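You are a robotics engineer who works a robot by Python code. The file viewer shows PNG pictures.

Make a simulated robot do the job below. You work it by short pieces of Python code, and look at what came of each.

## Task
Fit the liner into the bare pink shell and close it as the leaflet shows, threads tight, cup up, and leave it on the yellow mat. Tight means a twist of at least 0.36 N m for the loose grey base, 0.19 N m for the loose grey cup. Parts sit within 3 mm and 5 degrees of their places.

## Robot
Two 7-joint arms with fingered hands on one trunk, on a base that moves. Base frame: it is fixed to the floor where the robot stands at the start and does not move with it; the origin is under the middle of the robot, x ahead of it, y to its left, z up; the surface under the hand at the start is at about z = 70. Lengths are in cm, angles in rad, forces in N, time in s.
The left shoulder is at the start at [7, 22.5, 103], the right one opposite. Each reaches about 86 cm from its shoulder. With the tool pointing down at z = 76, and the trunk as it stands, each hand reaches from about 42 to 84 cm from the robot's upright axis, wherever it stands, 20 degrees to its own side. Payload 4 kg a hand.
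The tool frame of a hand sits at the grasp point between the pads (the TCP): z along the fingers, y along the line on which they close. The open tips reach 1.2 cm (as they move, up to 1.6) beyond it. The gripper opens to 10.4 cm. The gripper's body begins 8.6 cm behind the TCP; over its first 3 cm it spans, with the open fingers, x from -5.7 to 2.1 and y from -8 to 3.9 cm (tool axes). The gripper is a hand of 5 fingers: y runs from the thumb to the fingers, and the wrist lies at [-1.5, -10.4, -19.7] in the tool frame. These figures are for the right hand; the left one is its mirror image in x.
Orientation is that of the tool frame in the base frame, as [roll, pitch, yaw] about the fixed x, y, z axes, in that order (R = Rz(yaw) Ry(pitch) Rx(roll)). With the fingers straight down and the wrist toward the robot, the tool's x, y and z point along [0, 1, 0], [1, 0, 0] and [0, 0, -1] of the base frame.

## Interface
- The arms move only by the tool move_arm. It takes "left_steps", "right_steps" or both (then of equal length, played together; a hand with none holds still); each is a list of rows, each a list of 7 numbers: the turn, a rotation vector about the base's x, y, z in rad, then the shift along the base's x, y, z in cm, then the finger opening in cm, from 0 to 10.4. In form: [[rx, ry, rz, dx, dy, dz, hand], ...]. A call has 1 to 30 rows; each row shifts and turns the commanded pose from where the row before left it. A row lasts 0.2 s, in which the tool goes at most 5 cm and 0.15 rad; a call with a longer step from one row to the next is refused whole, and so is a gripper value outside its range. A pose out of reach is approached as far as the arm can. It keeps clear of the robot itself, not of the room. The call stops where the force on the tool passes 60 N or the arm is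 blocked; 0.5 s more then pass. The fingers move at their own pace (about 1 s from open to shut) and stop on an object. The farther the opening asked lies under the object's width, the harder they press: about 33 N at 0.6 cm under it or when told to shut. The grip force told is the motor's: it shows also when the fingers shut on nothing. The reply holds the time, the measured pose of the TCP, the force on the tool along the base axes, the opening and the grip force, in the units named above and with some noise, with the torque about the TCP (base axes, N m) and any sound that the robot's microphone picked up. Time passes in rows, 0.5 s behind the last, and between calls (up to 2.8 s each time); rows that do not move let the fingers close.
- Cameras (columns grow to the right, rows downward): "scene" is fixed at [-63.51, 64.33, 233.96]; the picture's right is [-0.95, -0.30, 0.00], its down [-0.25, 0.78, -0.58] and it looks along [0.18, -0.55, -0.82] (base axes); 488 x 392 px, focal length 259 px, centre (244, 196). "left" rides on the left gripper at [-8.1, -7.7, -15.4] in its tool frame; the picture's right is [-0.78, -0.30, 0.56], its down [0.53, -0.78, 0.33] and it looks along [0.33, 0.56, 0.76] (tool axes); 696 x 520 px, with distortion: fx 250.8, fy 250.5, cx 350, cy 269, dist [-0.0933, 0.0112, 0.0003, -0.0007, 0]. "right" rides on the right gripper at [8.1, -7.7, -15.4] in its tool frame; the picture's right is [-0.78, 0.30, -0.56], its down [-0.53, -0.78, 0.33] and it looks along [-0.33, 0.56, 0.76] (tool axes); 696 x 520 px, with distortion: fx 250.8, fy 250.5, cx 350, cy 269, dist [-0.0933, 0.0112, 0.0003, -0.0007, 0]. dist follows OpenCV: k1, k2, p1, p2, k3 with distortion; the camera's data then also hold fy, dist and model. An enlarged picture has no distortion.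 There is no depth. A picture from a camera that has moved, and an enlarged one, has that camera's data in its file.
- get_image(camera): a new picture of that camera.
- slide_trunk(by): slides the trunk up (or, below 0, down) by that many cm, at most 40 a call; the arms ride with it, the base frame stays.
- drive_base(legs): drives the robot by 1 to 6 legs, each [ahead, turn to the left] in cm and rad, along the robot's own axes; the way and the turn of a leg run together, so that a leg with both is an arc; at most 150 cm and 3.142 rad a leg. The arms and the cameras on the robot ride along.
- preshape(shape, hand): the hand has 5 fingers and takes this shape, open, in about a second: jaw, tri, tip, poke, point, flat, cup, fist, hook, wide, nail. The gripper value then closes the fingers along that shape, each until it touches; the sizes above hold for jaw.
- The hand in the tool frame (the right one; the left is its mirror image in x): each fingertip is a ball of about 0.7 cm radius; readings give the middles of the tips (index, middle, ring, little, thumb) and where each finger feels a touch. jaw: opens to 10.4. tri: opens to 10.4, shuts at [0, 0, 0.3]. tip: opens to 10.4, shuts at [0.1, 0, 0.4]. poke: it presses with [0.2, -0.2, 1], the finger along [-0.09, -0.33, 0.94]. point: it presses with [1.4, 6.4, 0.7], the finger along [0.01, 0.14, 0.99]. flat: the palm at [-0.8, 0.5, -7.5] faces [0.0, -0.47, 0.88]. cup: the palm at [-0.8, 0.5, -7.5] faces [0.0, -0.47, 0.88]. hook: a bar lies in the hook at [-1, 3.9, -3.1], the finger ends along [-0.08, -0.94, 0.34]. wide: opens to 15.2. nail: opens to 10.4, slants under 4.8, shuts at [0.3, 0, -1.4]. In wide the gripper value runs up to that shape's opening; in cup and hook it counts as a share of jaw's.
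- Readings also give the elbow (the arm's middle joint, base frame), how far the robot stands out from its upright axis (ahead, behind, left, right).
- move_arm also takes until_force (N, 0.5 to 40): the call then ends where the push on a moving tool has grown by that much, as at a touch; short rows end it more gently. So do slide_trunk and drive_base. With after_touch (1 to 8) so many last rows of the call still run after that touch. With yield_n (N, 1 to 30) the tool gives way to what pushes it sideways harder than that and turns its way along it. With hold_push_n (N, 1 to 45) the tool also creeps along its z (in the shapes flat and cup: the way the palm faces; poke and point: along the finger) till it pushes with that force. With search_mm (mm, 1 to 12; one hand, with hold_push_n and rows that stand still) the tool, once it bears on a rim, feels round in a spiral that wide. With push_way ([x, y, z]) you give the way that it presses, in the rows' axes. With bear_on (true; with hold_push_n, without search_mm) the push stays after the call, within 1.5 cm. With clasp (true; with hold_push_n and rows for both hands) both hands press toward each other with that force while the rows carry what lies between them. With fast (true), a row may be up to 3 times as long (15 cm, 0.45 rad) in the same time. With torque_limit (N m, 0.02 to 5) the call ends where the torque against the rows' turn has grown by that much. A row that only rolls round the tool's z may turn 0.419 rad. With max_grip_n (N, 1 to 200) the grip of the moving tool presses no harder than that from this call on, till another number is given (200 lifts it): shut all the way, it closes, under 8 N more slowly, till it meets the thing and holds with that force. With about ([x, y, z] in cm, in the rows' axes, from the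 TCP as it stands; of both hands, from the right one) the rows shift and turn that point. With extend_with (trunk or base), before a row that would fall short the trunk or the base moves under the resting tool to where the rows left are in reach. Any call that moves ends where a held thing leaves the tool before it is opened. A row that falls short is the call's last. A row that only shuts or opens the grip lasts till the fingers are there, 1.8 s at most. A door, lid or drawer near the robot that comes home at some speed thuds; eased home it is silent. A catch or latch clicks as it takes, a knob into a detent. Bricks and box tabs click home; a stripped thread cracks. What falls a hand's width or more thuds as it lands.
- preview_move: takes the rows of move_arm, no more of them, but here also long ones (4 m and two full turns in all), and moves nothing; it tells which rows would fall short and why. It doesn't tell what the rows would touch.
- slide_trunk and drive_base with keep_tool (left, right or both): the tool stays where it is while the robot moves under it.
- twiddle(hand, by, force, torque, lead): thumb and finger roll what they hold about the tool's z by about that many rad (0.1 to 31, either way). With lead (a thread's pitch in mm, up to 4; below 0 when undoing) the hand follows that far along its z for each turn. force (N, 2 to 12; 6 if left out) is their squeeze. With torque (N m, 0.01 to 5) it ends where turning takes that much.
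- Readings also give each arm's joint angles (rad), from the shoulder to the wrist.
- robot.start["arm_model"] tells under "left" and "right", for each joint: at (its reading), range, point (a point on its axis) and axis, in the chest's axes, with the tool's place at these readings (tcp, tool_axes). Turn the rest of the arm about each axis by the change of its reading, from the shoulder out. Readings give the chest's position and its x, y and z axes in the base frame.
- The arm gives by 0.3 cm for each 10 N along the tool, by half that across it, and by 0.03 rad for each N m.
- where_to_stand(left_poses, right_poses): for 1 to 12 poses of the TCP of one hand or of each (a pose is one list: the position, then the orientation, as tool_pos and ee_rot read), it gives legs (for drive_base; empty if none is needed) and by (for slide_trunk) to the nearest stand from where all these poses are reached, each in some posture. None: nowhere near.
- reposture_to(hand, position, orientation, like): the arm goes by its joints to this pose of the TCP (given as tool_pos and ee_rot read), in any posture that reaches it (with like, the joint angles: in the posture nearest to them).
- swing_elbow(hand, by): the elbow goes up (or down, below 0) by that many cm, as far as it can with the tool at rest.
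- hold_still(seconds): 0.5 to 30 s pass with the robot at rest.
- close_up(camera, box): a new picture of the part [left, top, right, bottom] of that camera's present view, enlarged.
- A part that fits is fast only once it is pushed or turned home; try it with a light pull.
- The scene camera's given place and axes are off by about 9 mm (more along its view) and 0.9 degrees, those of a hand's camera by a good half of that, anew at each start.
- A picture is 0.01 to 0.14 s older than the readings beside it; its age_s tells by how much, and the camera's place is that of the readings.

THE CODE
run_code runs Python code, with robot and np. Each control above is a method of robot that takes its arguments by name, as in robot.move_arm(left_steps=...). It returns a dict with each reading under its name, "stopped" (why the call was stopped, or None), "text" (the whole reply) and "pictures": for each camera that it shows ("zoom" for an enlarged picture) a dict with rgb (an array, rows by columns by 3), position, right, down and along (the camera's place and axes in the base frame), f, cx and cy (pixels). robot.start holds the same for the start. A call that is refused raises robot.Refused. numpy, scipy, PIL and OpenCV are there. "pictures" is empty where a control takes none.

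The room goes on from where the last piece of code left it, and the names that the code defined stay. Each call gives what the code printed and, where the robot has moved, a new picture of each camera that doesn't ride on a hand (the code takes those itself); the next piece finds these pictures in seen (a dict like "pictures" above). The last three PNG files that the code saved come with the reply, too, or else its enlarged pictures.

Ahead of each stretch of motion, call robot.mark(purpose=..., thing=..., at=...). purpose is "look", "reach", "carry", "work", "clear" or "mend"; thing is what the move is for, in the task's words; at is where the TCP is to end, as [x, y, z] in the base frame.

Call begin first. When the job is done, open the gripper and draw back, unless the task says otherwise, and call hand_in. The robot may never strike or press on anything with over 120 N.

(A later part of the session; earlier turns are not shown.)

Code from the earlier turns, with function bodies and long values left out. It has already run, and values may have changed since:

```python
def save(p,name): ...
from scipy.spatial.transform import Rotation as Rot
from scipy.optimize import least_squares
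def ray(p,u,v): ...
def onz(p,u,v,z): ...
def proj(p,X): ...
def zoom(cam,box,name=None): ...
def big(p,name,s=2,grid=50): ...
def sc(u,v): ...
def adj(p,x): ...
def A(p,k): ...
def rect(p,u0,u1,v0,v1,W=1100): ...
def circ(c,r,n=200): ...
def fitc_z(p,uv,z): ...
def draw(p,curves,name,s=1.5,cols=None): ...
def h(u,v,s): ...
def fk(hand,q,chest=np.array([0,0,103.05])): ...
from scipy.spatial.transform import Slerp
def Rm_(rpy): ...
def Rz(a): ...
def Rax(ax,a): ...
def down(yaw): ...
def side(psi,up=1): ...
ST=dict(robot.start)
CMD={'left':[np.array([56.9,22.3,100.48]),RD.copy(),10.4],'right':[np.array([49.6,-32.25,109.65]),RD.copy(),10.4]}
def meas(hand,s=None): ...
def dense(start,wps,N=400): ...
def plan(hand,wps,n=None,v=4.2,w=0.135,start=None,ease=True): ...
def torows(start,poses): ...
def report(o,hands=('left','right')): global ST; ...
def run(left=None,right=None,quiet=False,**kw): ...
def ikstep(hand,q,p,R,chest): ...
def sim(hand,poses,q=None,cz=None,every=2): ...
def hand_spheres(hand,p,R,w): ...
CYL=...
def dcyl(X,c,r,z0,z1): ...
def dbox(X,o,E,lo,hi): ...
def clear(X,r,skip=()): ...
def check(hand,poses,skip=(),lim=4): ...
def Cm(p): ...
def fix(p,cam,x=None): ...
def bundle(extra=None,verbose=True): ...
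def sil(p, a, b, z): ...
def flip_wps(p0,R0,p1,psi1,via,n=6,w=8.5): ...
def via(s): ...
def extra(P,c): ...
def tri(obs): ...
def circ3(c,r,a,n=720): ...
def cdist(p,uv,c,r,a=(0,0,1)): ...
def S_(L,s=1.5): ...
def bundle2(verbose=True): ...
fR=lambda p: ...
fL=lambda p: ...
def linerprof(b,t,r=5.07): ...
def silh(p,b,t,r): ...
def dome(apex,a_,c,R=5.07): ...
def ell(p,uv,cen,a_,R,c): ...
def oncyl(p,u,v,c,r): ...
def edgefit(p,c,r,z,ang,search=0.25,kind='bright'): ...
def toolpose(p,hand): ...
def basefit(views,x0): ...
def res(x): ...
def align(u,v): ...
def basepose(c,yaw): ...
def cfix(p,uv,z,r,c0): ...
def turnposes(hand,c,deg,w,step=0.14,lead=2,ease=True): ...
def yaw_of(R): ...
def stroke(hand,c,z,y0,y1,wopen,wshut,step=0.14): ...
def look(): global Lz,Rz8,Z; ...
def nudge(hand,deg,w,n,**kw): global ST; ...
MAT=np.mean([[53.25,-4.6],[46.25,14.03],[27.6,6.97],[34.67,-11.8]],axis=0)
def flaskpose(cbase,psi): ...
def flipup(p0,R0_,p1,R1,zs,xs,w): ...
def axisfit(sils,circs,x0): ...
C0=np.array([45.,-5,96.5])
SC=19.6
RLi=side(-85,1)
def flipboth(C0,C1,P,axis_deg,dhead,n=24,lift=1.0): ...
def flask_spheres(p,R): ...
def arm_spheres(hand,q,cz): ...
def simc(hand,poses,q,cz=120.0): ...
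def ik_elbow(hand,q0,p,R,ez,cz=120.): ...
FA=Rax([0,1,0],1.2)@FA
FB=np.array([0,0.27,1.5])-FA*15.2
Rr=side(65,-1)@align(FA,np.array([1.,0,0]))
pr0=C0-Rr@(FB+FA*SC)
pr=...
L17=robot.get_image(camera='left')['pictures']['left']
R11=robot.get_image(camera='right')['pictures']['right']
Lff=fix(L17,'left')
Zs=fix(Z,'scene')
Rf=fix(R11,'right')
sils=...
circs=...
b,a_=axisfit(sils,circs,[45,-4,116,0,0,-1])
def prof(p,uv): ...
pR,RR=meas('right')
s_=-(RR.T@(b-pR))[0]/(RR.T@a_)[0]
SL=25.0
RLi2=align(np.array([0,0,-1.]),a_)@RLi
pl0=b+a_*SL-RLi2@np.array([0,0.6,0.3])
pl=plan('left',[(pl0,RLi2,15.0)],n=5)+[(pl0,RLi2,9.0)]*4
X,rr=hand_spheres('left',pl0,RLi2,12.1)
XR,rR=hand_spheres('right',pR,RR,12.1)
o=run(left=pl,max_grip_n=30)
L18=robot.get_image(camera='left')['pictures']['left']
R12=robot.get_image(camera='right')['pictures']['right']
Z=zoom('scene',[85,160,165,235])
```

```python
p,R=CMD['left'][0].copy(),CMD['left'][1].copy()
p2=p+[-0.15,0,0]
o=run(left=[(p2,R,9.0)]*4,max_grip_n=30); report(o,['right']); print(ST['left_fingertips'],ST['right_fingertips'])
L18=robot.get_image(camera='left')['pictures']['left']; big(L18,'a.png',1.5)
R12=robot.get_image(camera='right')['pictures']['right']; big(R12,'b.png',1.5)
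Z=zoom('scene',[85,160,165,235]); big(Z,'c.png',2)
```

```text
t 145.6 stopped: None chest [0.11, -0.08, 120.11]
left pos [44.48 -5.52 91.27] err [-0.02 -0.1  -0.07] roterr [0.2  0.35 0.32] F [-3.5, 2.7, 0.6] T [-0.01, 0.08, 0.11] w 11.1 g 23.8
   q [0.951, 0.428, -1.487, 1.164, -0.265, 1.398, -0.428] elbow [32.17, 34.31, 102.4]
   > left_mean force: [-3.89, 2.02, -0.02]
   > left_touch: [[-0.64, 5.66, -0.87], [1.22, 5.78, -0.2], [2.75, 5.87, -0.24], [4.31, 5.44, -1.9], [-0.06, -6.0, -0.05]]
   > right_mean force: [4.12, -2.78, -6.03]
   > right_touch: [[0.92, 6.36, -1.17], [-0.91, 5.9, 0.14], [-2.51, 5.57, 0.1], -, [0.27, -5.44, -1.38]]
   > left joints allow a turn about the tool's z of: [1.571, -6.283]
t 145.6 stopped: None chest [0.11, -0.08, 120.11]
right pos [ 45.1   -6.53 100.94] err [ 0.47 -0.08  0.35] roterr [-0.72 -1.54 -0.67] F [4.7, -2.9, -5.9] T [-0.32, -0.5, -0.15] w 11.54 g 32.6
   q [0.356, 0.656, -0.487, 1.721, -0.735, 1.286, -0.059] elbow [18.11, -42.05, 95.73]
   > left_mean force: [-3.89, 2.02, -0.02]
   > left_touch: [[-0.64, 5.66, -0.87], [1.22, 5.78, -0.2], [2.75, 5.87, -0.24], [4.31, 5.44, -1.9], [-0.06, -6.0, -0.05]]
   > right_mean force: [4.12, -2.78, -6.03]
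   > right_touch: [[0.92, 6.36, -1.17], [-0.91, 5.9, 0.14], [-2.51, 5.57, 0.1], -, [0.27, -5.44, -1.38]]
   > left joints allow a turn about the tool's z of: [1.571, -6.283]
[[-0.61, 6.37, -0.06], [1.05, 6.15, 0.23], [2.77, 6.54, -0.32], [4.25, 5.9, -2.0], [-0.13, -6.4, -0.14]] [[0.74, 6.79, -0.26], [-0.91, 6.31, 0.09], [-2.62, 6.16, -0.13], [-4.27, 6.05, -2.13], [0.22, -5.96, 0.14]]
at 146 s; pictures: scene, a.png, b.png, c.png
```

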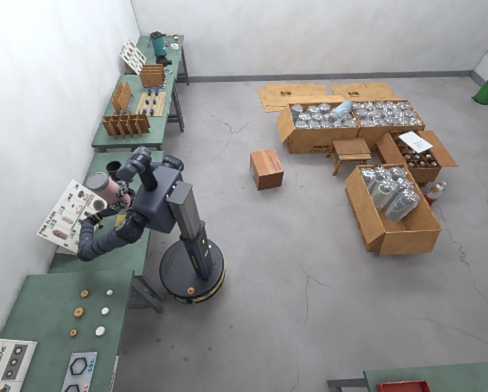

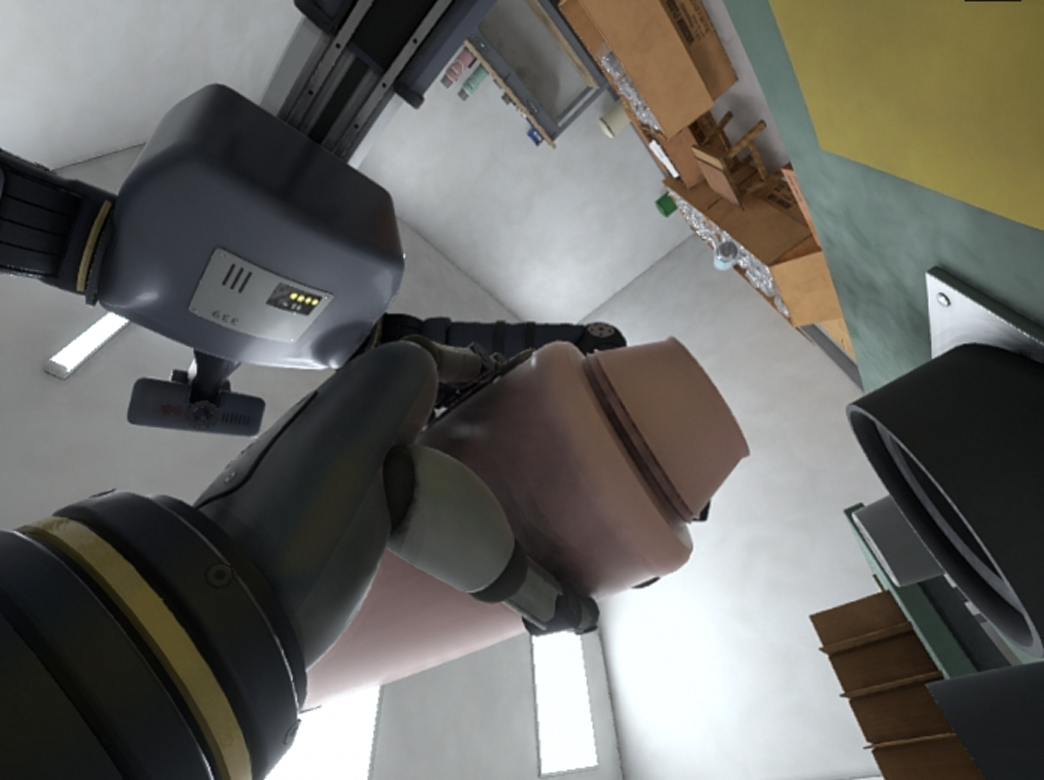

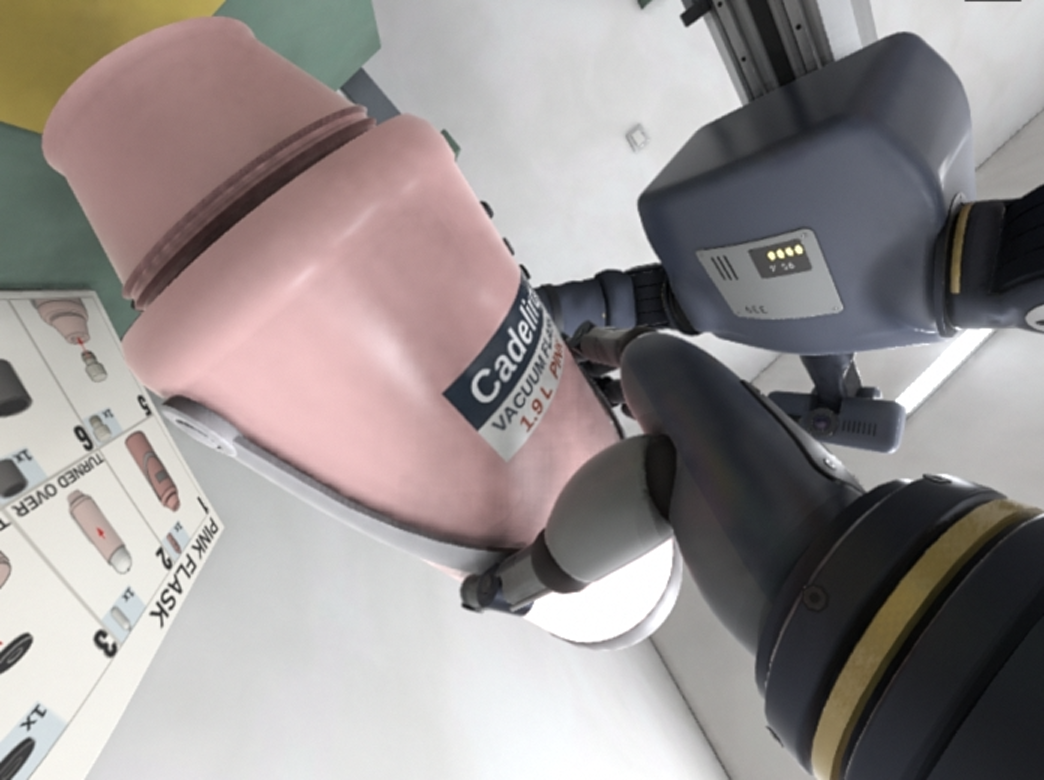

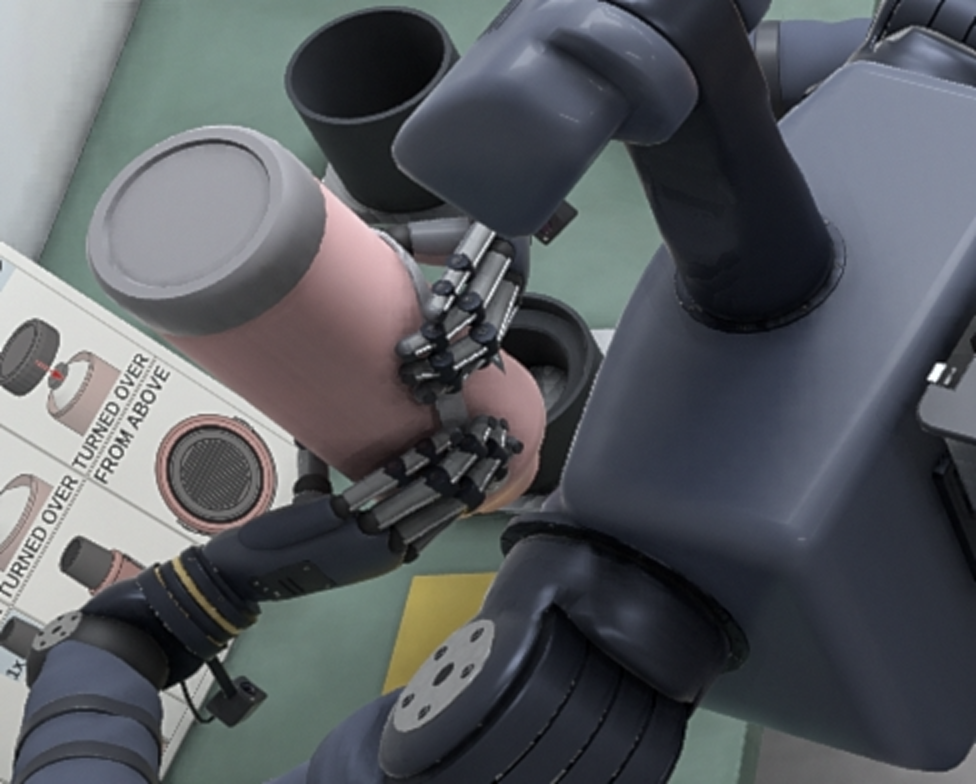

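```python
Lff=fix(L18,'left'); Zs=fix(Z,'scene'); Rf=fix(R12,'right')
sils=[(Lff,S_([(530,357),(480,391),(440,420),(640,582),(600,599),(515,636),(400,678),(320,704)]),6.03,1),
      (Zs,S_([(160,330),(250,406),(335,474),(325,182),(378,231)],2),6.03,0.5),
      (Rf,S_([(455,163),(490,220),(522,272),(563,345),(535,612),(565,631)]),6.03,1)]
circs=[(Zs,S_([(103,236),(116,192),(155,157),(205,140),(250,147),(270,180),(256,225),(215,264),(158,285),(118,271)],2),4.70,0,0.5)]
b,a_=axisfit(sils,circs,[45,-3,116,0,0,-1]); print('base centre',b,'axis',a_,'tilt',np.degrees(np.arccos(-a_[2])))
for hd in('left','right'):
    p_,R_=meas(hd); s_=-(R_.T@(b-p_))[0]/(R_.T@a_)[0]; print(hd,'axis in tool',R_.T@a_,'at x=0',R_.T@(b+a_*s_-p_),s_); CMD[hd][0],CMD[hd][1]=p_,R_
C0=b+a_*SC; C1=np.r_[MAT,70.2+SC+2.5]; rv0=Rot.from_matrix(align(a_,np.array([0,0,-1.]))).as_rotvec()
n=27; k=np.ones(n); k[:2]=[0.35,0.75]; k[-2:]=[0.7,0.35]; U=np.cumsum(k)/k.sum(); AXD=80
Qs=[Rax([np.cos(np.radians(AXD)),np.sin(np.radians(AXD)),0],180*u)@Rot.from_rotvec(rv0*u).as_matrix() for u in U]
Cs=[C0+(C1-C0)*np.array([u,u,u**4])+[0,0,1.0*np.sin(np.pi*u)] for u in U]
F={hd:[(C+Q@(CMD[hd][0]-C0),Q@CMD[hd][1],9.0) for C,Q in zip(Cs,Qs)] for hd in CMD}
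FB=CMD['right'][1].T@(b-CMD['right'][0]); FA=CMD['right'][1].T@a_
print([{k:round(float(v),1) for k,v in clear(*flask_spheres(p_,R_)).items() if v<6} for p_,R_,w_ in F['right'][::2]])
for hd in CMD: check(hd,[(p_,R_,12.1) for p_,R_,w_ in F[hd]]); simc(hd,F[hd],ST[hd+'_joint angles'])
print(robot.preview_move(left_steps=torows(CMD['left'],F['left']),right_steps=torows(CMD['right'],F['right']))['text'])
```

```text
[ 0.   -0.03 -0.13 -0.14 -0.11  0.06  0.16  0.22 -0.11  0.03  0.08  0.06  0.08  0.03  0.01 -0.01 -0.15 -0.28 -0.14  0.03  0.02  0.07  0.06 -0.05 -0.03  0.07
  0.11 -0.01 -0.01]
base centre [ 45.84  -2.07 116.44] axis [-0.04 -0.18 -0.98] tilt 10.562251688430274
left axis in tool [-1.   -0.    0.07] at x=0 [ 0.   -0.32  1.17] 25.49944544497015
right axis in tool [ 0.92  0.02 -0.38] at x=0 [-0.    0.56  1.62] 15.456996198528367
[{}, {}, {}, {}, {}, {}, {}, {}, {}, {}, {'nest': 5.2}, {'nest': 5.7, 'table': 4.4}, {'table': 3.1}, {'table': 2.7}]
left 27 rows; clearance {}
left end q [ 1.24  0.9  -1.98  1.87  0.76  0.63  1.92] elbow [ 27.58  47.16 112.19] e 0.000 arm clearance {}
right 27 rows; clearance {}
right end q [ 0.34  0.86 -1.04  2.1   0.41 -0.23  1.62] elbow [ 15.43 -46.44  98.84] e 0.000 arm clearance {}
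every row is in reach
left fingertips at the last pose, as now bent (base frame): [[47.2, -0.4, 98.9], [46.9, -0.7, 97.2], [47.3, -0.4, 95.5], [47.5, 1.3, 94.0], [35.6, 4.9, 98.4]]
right fingertips at the last pose, as now bent (base frame): [[46.5, 0.4, 89.5], [46.1, 0.1, 87.8], [45.9, -0.8, 86.3], [46.1, -3.3, 85.5], [33.9, -0.7, 88.8]]
at 146 s; pictures: scene
```

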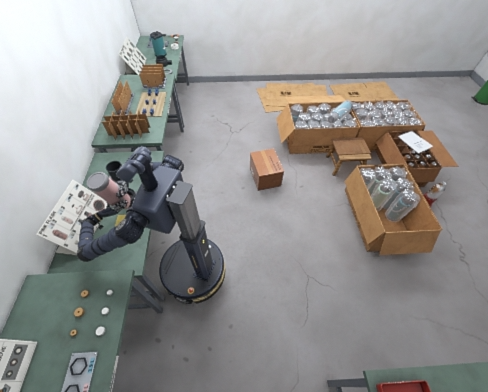

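```python
robot.mark(purpose='carry',thing='flask',at=list(map(float,F['right'][-1][0]-[0,0,2.5])))
o=run(left=F['left'],right=F['right']); print(ST['left_fingertips'],ST['right_fingertips'])
L19=robot.get_image(camera='left')['pictures']['left']; big(L19,'a.png',1.5)
R13=robot.get_image(camera='right')['pictures']['right']; big(R13,'b.png',1.5)
Z=zoom('scene',[85,170,165,245]); big(Z,'c.png',2)
```

```text
t 151.5 stopped: None chest [-0.07, 0.03, 120.11]
left pos [41.34  2.17 97.98] err [ 0.12  0.1  -0.14] roterr [ 0.7   0.72 -0.31] F [-2.7, 1.0, -7.3] T [0.16, 0.38, -0.26] w 10.87 g 30.8
   q [1.255, 0.902, -1.988, 1.874, 0.75, 0.625, 1.944] elbow [27.7, 47.28, 112.54]
right pos [39.78 -0.31 88.75] err [-0.26  0.09 -0.02] roterr [ 0.18  0.48 -0.7 ] F [2.7, -1.8, 0.0] T [0.13, -0.19, 0.16] w 11.51 g 33.0
   q [0.283, 0.845, -0.993, 2.11, 0.459, -0.251, 1.552] elbow [14.48, -45.97, 98.02]
   > left_touch: [[-0.52, 5.63, -0.7], [1.21, 5.71, -0.26], [2.74, 5.79, -0.27], [4.26, 5.35, -1.81], [0.11, -5.85, -0.91]]
   > right_touch: [[0.84, 6.46, -1.12], [-1.01, 5.96, 0.24], [-2.69, 5.63, -0.04], -, [-0.01, -5.27, -1.35]]
   > left joints allow a turn about the tool's z of: [6.283, -0.873]
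   > right joints allow a turn about the tool's z of: [2.269, -6.283]
[[-0.64, 6.11, 0.15], [1.14, 6.05, 0.3], [2.81, 6.35, -0.06], [4.31, 5.69, -1.91], [0.18, -6.61, -0.07]] [[0.65, 6.83, -0.25], [-0.92, 6.4, 0.11], [-2.69, 6.18, -0.09], [-4.27, 6.05, -2.13], [-0.06, -5.83, 0.06]]
at 151 s; pictures: scene, a.png, b.png, c.png
```

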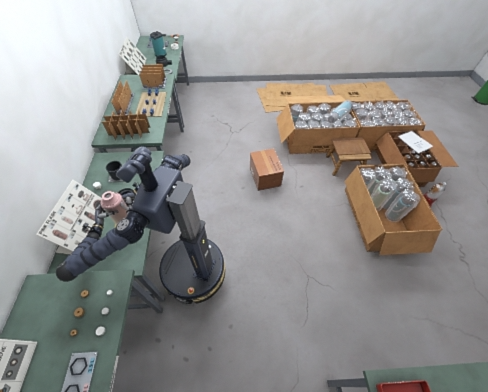

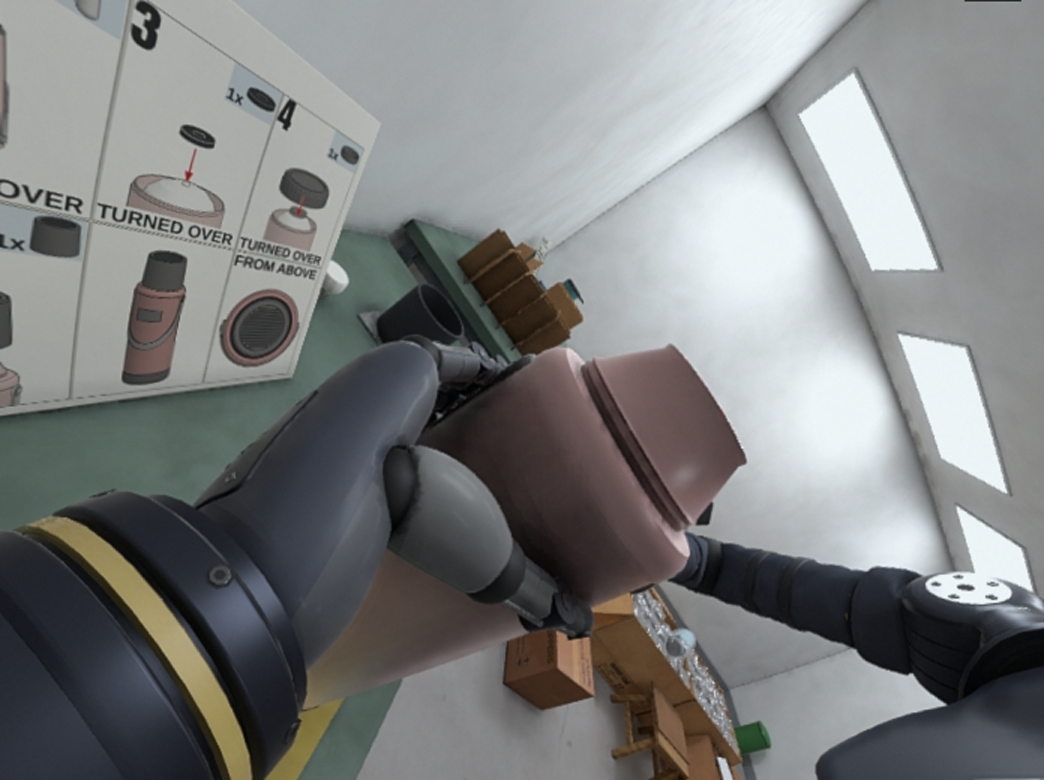

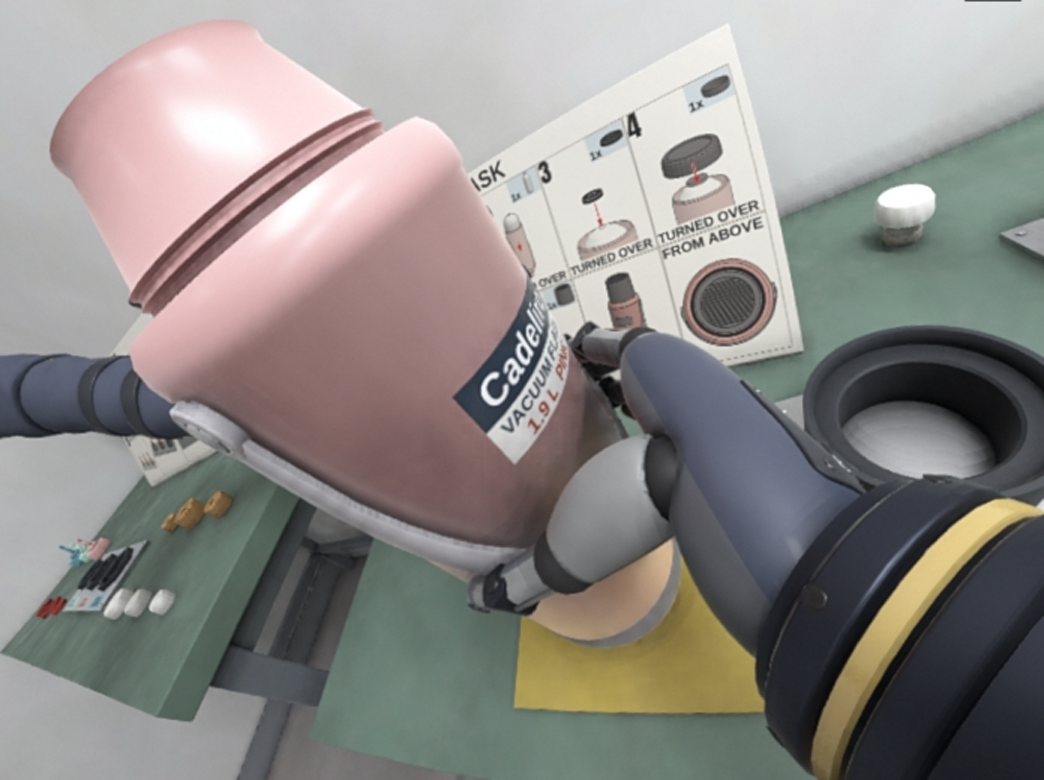

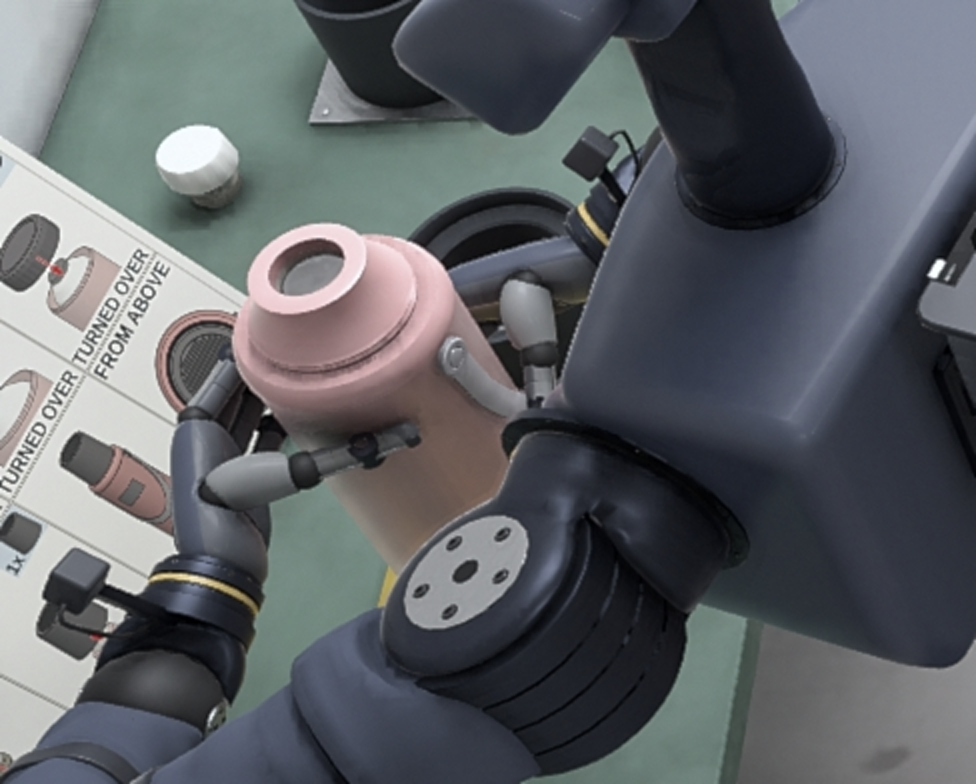

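```python
Lff=fix(L19,'left'); Zs=fix(Z,'scene'); Rf=fix(R13,'right')
sils=[(Lff,S_([(533,360),(480,392),(440,420),(640,589),(600,603),(515,638),(400,679),(320,704)]),6.03,1),
      (Zs,S_([(243,392),(330,484),(398,570),(452,285),(505,372)],2),6.03,0.5),
      (Rf,S_([(466,170),(495,220),(528,277),(566,345),(535,617),(560,635)]),6.03,1)]
circs=[(Zs,S_([(247,280),(258,252),(285,232),(320,224),(350,230),(366,255),(355,285),(325,307),(290,313),(260,303)],2),3.0,34.4,0.5),
       (Rf,S_([(570,638),(600,641),(635,625),(662,595),(673,560)]),6.05,3.35,0.7)]
b,a_=axisfit(sils,circs,[40.4,1.2,72.7,0,0,1]); print('base centre',b,'axis',a_,'tilt',np.degrees(np.arccos(a_[2])),'top',b+a_*34.4)
print([prof(Lff,sc(*q)) for q in[(671,345),(746,461),(594,359),(694,521),(585,364),(685,530),(568,349),(690,553)]])
```

```text
[-0.04  0.09  0.02  0.03 -0.06  0.02  0.05  0.03  0.24 -0.12 -0.18  0.04  0.01  0.06  0.02 -0.   -0.07 -0.17  0.07  0.09  0.12  0.11  0.08  0.12  0.15  0.16
  0.15  0.08  0.03  0.01  0.05 -0.03 -0.04 -0.05]
base centre [39.95  1.57 72.89] axis [ 0.02 -0.02  1.  ] tilt 1.4013768059002862 top [ 40.51   0.94 107.28]
[(34.03, 3.1), (34.08, 3.14), (30.67, 4.44), (30.85, 4.42), (30.17, 4.47), (30.32, 4.6), (29.9, 5.52), (30.07, 5.53)]
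at 151 s; pictures: none, as the robot has not moved
```

```python
Cc=b+a_*20; rv=Rot.from_matrix(align(a_,np.array([0,0,1.]))).as_rotvec(); dxy=np.r_[MAT-Cc[:2],0]
dz=np.cumsum([0.5,0.5,0.5,0.45,0.3]+[0.18]*7); fr=np.clip(np.arange(1,13)/4,0,1)
G={hd:[(Cc+dxy*f_+[0,0,-z]+Rot.from_rotvec(rv*f_).apply(CMD[hd][0]-Cc),Rot.from_rotvec(rv*f_).as_matrix()@CMD[hd][1],9.0) for z,f_ in zip(dz,fr)] for hd in CMD}
o=run(left=G['left'],right=G['right'],until_force=4.5)
R13=robot.get_image(camera='right')['pictures']['right']; Rz=zoom('right',[330,340,500,480]); big(Rz,'b.png',1.5)
Z=zoom('scene',[85,170,165,245]); big(Z,'c.png',2)
```

```text
t 154.4 stopped: stopped in row 12 (right hand): the force on the tool changed by as much as was asked; the commanded pose now lies on the row's line, as far along as the tool got chest [-0.07, 0.03, 120.11]
left pos [41.4   2.31 94.91] err [0.09 0.2  0.3 ] roterr [ 0.36  0.5  -0.2 ] F [-0.7, 1.8, -6.4] T [0.09, 0.15, -0.24] w 10.88 g 30.2
   q [1.173, 0.855, -1.979, 1.777, 0.735, 0.707, 1.904] elbow [27.75, 46.26, 110.2]
right pos [40.16 -0.44 85.86] err [-0.11  0.1   0.57] roterr [ 0.22  0.45 -0.08] F [0.2, -0.8, -0.8] T [0.09, -0.17, 0.17] w 11.51 g 32.5
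   q [0.283, 0.829, -1.033, 2.03, 0.449, -0.182, 1.51] elbow [14.9, -45.63, 97.43]
   > left_touch: [[-0.66, 5.66, -0.7], [1.28, 5.74, -0.21], [2.89, 5.74, -0.21], [4.32, 5.19, -1.75], [-0.13, -5.79, -0.97]]
   > right_touch: [[0.73, 6.36, -1.15], [-1.0, 6.07, 0.25], [-2.79, 5.65, 0.02], -, [0.2, -5.22, -1.32]]
   > left joints allow a turn about the tool's z of: [2.094, -0.873]
   > right joints allow a turn about the tool's z of: [2.443, -6.283]
   > stopped in row 12 (right hand): the force on the tool changed by as much as was asked; the commanded pose now lies on the row's line, as far along as the tool got
at 155 s; pictures: scene, b.png, c.png
```

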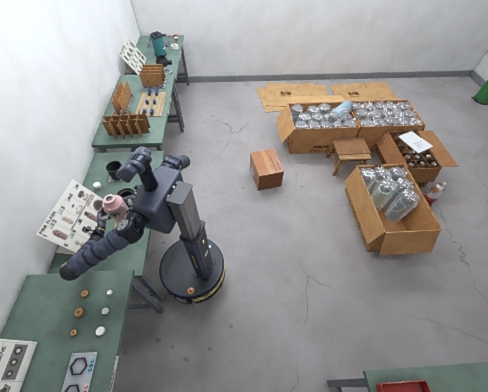

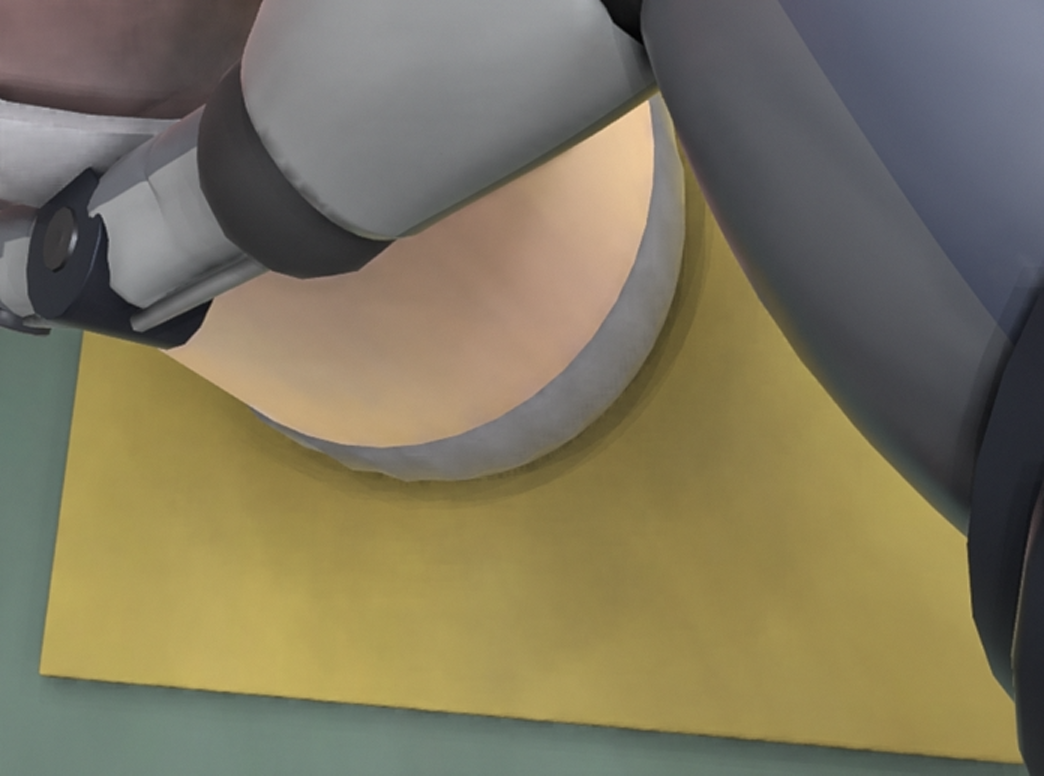

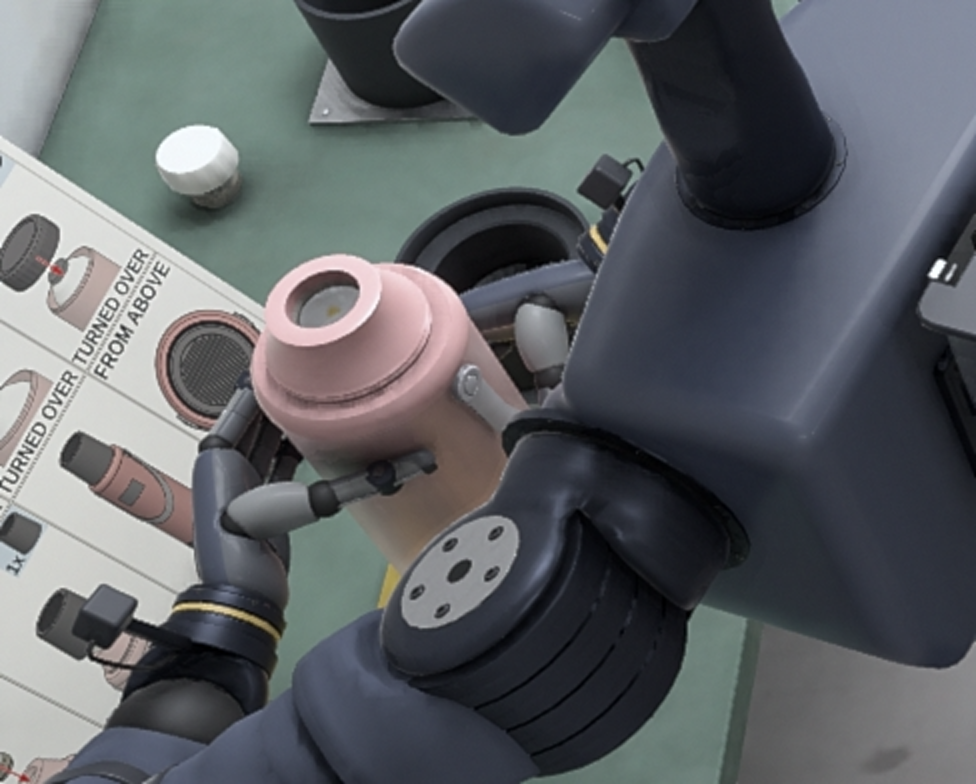

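```python
import inspect
print(CMD)
print(CYL)
pl=robot.get_image(camera='left')['pictures']['left']
pr=robot.get_image(camera='right')['pictures']['right']
ps=robot.get_image(camera='scene')['pictures']['scene']
big(pl,'l.png',1.5); big(pr,'r.png',1.5); big(ps,'s.png',2)
```

```text
{'left': [array([41.4 ,  2.31, 94.91]), array([[-0.03,  0.91, -0.42],
       [-0.07, -0.42, -0.9 ],
       [-1.  ,  0.01,  0.08]]), 9.0], 'right': [array([40.16, -0.44, 85.86]), array([[-0.06,  0.99, -0.09],
       [ 0.39,  0.11,  0.91],
       [ 0.92,  0.02, -0.4 ]]), 9.0]}
{'nest': [array([ 53.35, -18.62]), 7.2, 70, 77], 'holder': [array([ 75.1, -38.5]), 6.2, 70, 81], 'cup': [array([ 58.1, -50.6]), 5.1, 70, 79], 'stopper': [array([ 80.9, -21.5]), 2.6, 70, 75.5]}
at 155 s; pictures: l.png, r.png, s.png
```

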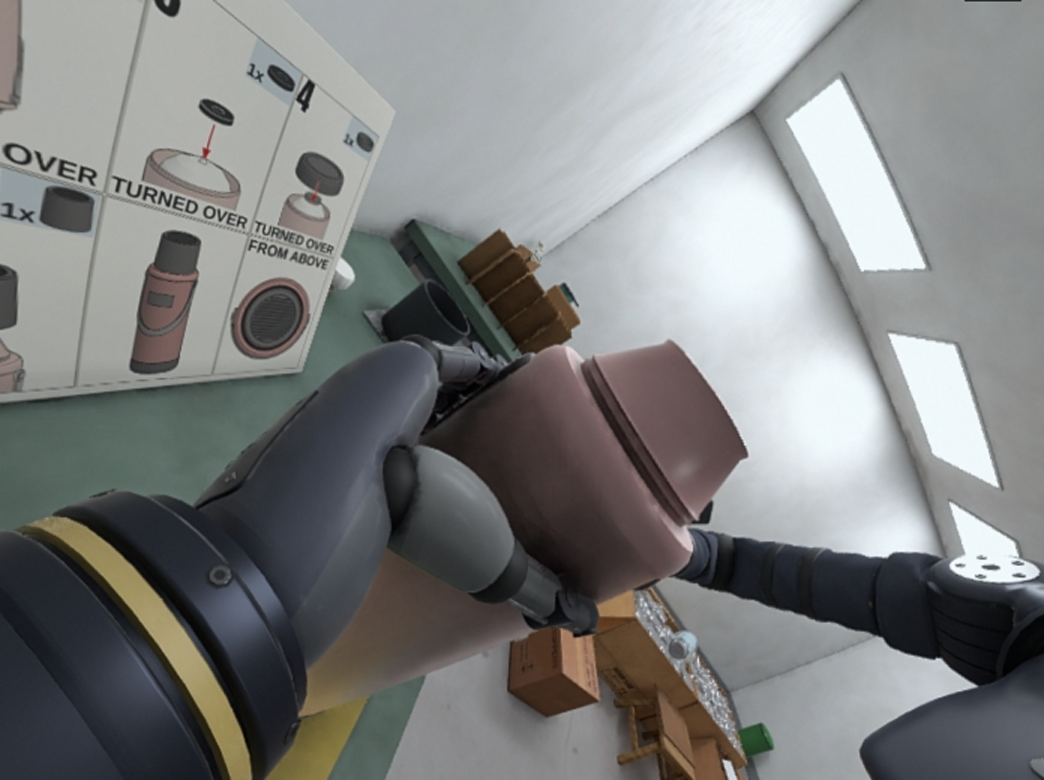

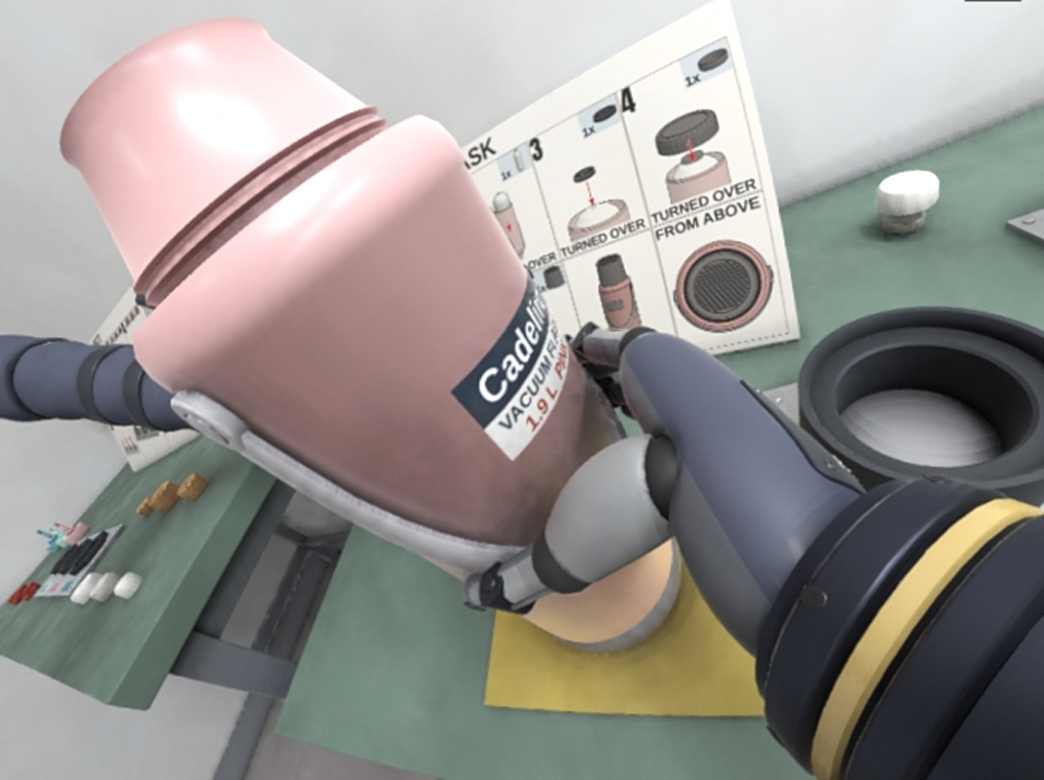

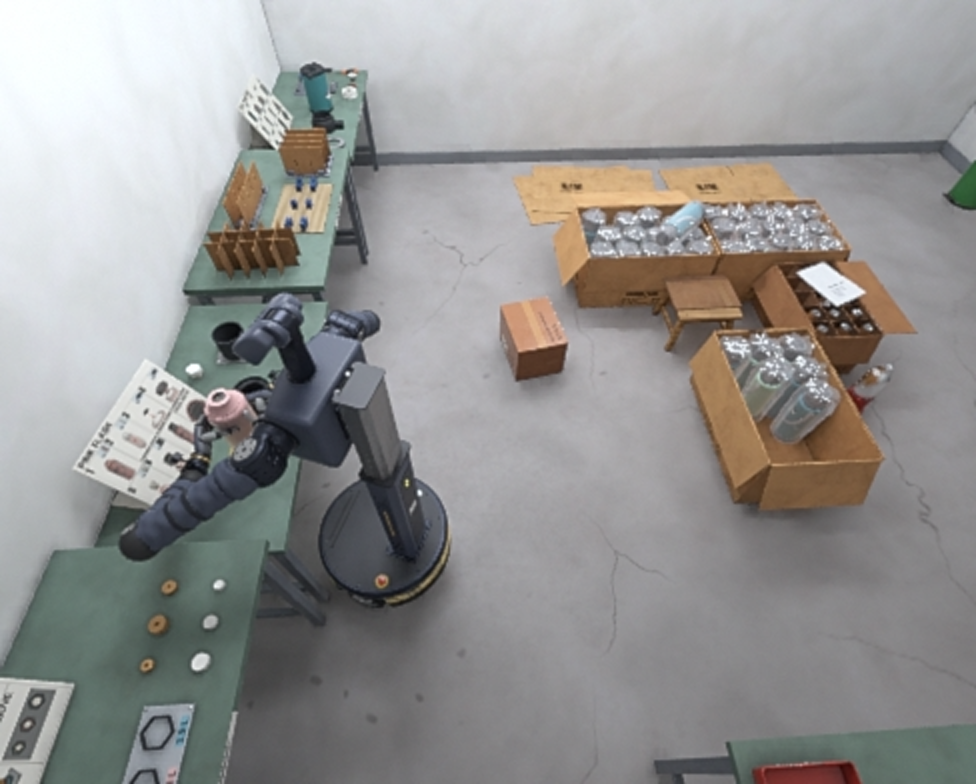

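```python
zb=zoom('right',[320,340,480,460]); big(zb,'zb.png',1.5)
zt=zoom('right',[20,0,320,225]); big(zt,'zt.png',1.5)
zl=zoom('left',[340,200,540,400]); big(zl,'zl.png',1.5)
print(zb['rgb'].shape, zt['rgb'].shape, zl['rgb'].shape)
```

```text
(517, 696, 3) (517, 696, 3) (517, 696, 3)
at 155 s; pictures: zb.png, zt.png, zl.png
```

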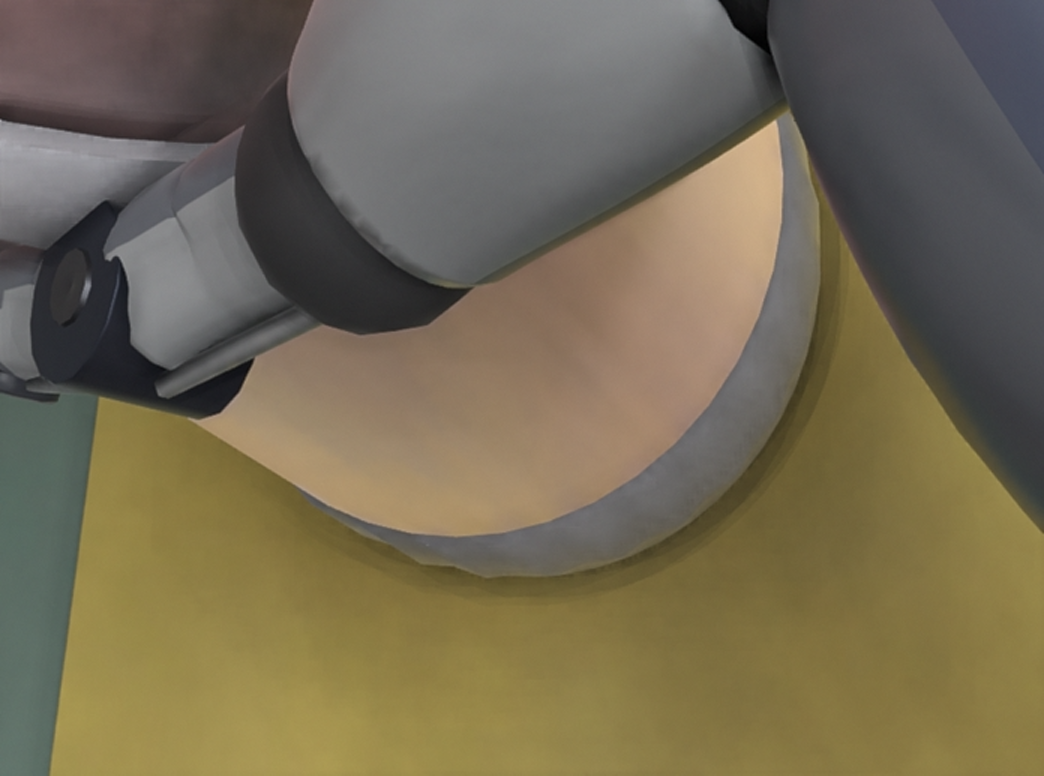

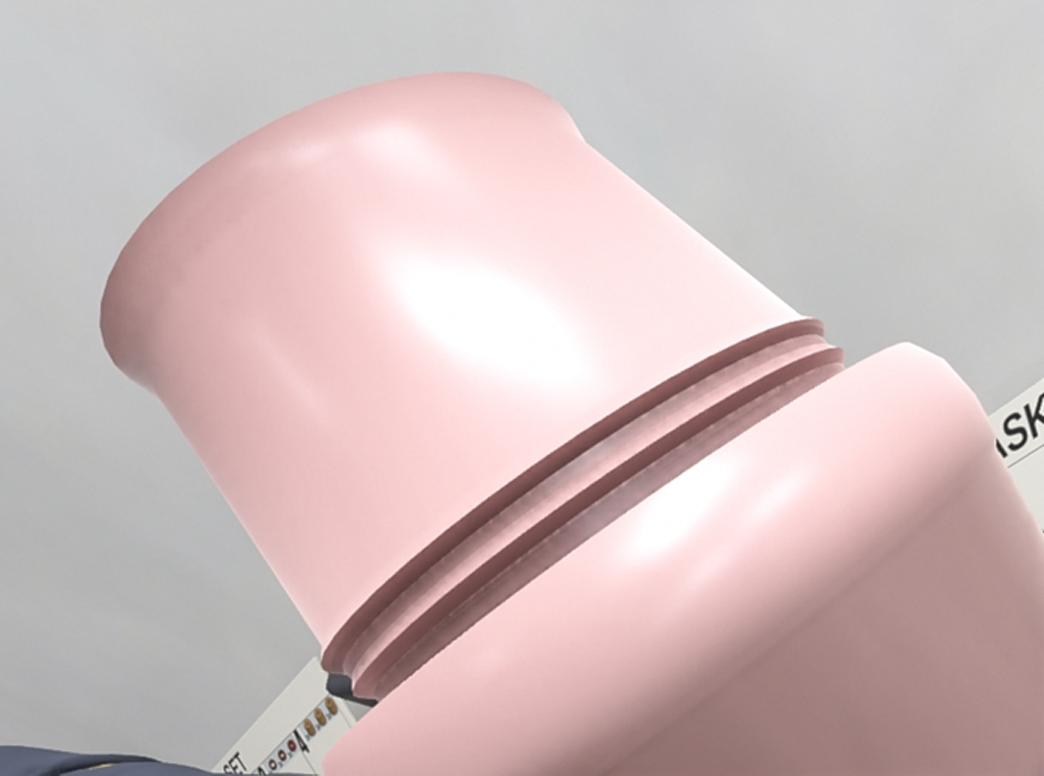

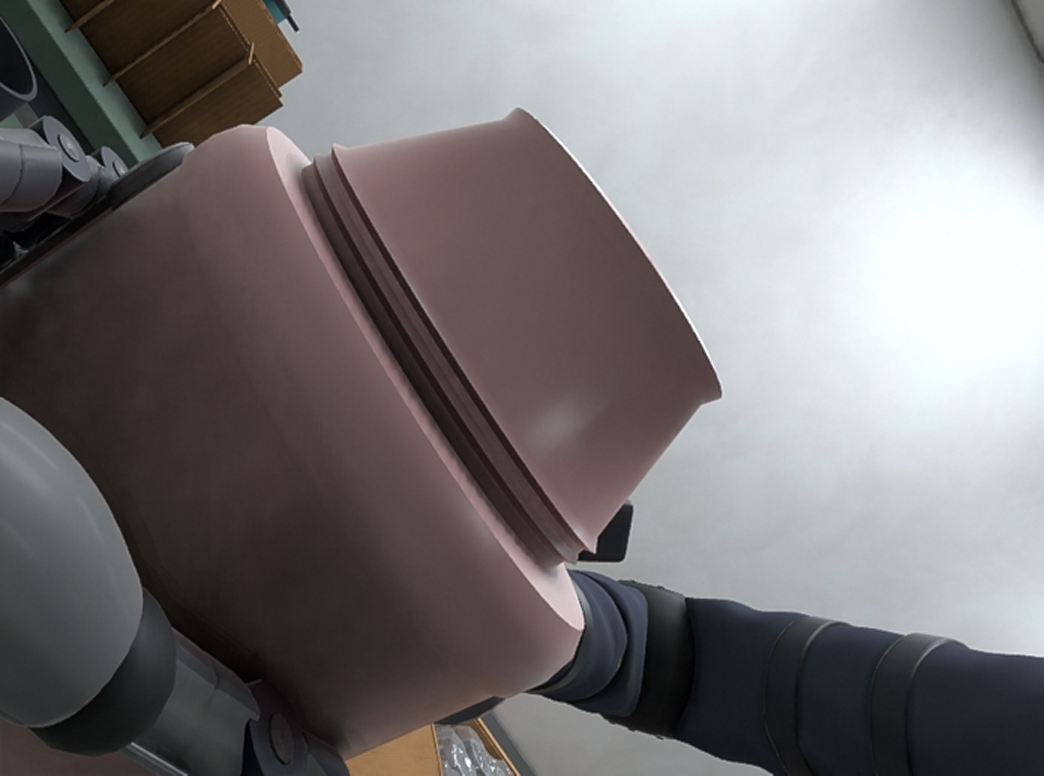

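```python
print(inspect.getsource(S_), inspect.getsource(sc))
ZT=fix(zt,'right'); ZL=fix(zl,'left'); ZB=fix(zb,'right')
rimR=S_([(101,310),(110,278),(135,240),(180,192),(240,146),(310,106),(380,81),(450,71),(510,78),(555,100),(103,340),(115,364)],1.5)
rimL=S_([(519,109),(545,128),(580,168),(620,222),(660,280),(695,335),(715,375),(721,395)],1.5)
foot=S_([(490,577),(550,576),(610,566),(670,540),(725,496),(770,440),(803,368),(818,295),(820,220)],1.5)
edge=S_([(400,529),(460,537),(530,526),(600,500),(660,458),(710,403),(750,335),(775,260),(783,190)],1.5)
def res(x):
    return np.r_[cdist(ZT,rimR,x[:3],x[3]),cdist(ZL,rimL,x[:3],x[3])]
so=least_squares(res,[40.4,1.15,104.3,3.1],jac='3-point'); print('rim',so.x,np.round(so.fun,2))
print('foot',fitc_z(ZB,foot,70.4), cfix(ZB,foot,70.4,5.9,[40.4,1.15]))
for z in (72.5,73,73.5,74): print(z,fitc_z(ZB,edge,z))
print(ST['left_wrist_force'],ST['right_wrist_force'],ST['left_wrist_torque'],ST['right_wrist_torque'])
print(ST['text'])
```

```text
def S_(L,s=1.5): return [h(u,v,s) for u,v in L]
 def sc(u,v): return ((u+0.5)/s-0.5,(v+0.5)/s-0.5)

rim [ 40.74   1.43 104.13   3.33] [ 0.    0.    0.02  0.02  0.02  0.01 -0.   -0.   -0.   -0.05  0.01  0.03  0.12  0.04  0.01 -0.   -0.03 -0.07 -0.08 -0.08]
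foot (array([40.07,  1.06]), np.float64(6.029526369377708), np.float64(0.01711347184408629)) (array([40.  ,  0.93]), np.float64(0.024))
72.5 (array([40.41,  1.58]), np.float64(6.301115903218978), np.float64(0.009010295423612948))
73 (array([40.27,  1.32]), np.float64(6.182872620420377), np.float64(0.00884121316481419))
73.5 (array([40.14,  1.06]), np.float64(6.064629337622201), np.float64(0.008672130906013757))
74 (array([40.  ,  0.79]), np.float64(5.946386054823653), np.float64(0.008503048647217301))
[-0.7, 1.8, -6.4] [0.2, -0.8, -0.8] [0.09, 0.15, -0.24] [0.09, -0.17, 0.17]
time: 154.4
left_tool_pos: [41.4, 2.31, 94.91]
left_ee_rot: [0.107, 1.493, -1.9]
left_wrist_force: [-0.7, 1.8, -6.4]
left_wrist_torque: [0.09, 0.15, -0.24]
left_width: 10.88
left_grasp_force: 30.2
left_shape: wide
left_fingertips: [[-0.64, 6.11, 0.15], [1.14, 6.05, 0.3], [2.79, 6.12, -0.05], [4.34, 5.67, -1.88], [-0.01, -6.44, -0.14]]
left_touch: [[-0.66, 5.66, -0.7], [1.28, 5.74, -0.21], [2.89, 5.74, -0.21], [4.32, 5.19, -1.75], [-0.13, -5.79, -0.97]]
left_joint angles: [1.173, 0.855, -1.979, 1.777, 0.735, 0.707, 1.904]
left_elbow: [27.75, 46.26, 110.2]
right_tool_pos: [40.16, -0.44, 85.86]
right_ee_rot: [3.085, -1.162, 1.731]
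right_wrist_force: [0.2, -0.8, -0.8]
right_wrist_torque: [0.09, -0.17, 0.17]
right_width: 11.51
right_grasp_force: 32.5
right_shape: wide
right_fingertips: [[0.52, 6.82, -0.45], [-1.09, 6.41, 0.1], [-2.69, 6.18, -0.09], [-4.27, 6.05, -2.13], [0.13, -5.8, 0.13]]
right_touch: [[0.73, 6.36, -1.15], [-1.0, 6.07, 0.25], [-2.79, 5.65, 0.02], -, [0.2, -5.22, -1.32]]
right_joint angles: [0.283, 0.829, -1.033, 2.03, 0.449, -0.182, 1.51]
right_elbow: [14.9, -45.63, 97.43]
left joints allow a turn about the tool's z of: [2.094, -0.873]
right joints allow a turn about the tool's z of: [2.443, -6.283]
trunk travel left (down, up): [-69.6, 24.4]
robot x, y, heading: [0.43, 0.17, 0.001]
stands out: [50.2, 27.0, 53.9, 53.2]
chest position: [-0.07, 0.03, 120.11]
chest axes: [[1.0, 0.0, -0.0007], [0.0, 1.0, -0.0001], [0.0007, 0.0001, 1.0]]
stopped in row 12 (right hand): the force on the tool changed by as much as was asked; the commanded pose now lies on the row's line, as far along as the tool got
at 155 s; pictures: none, as the robot has not moved
```

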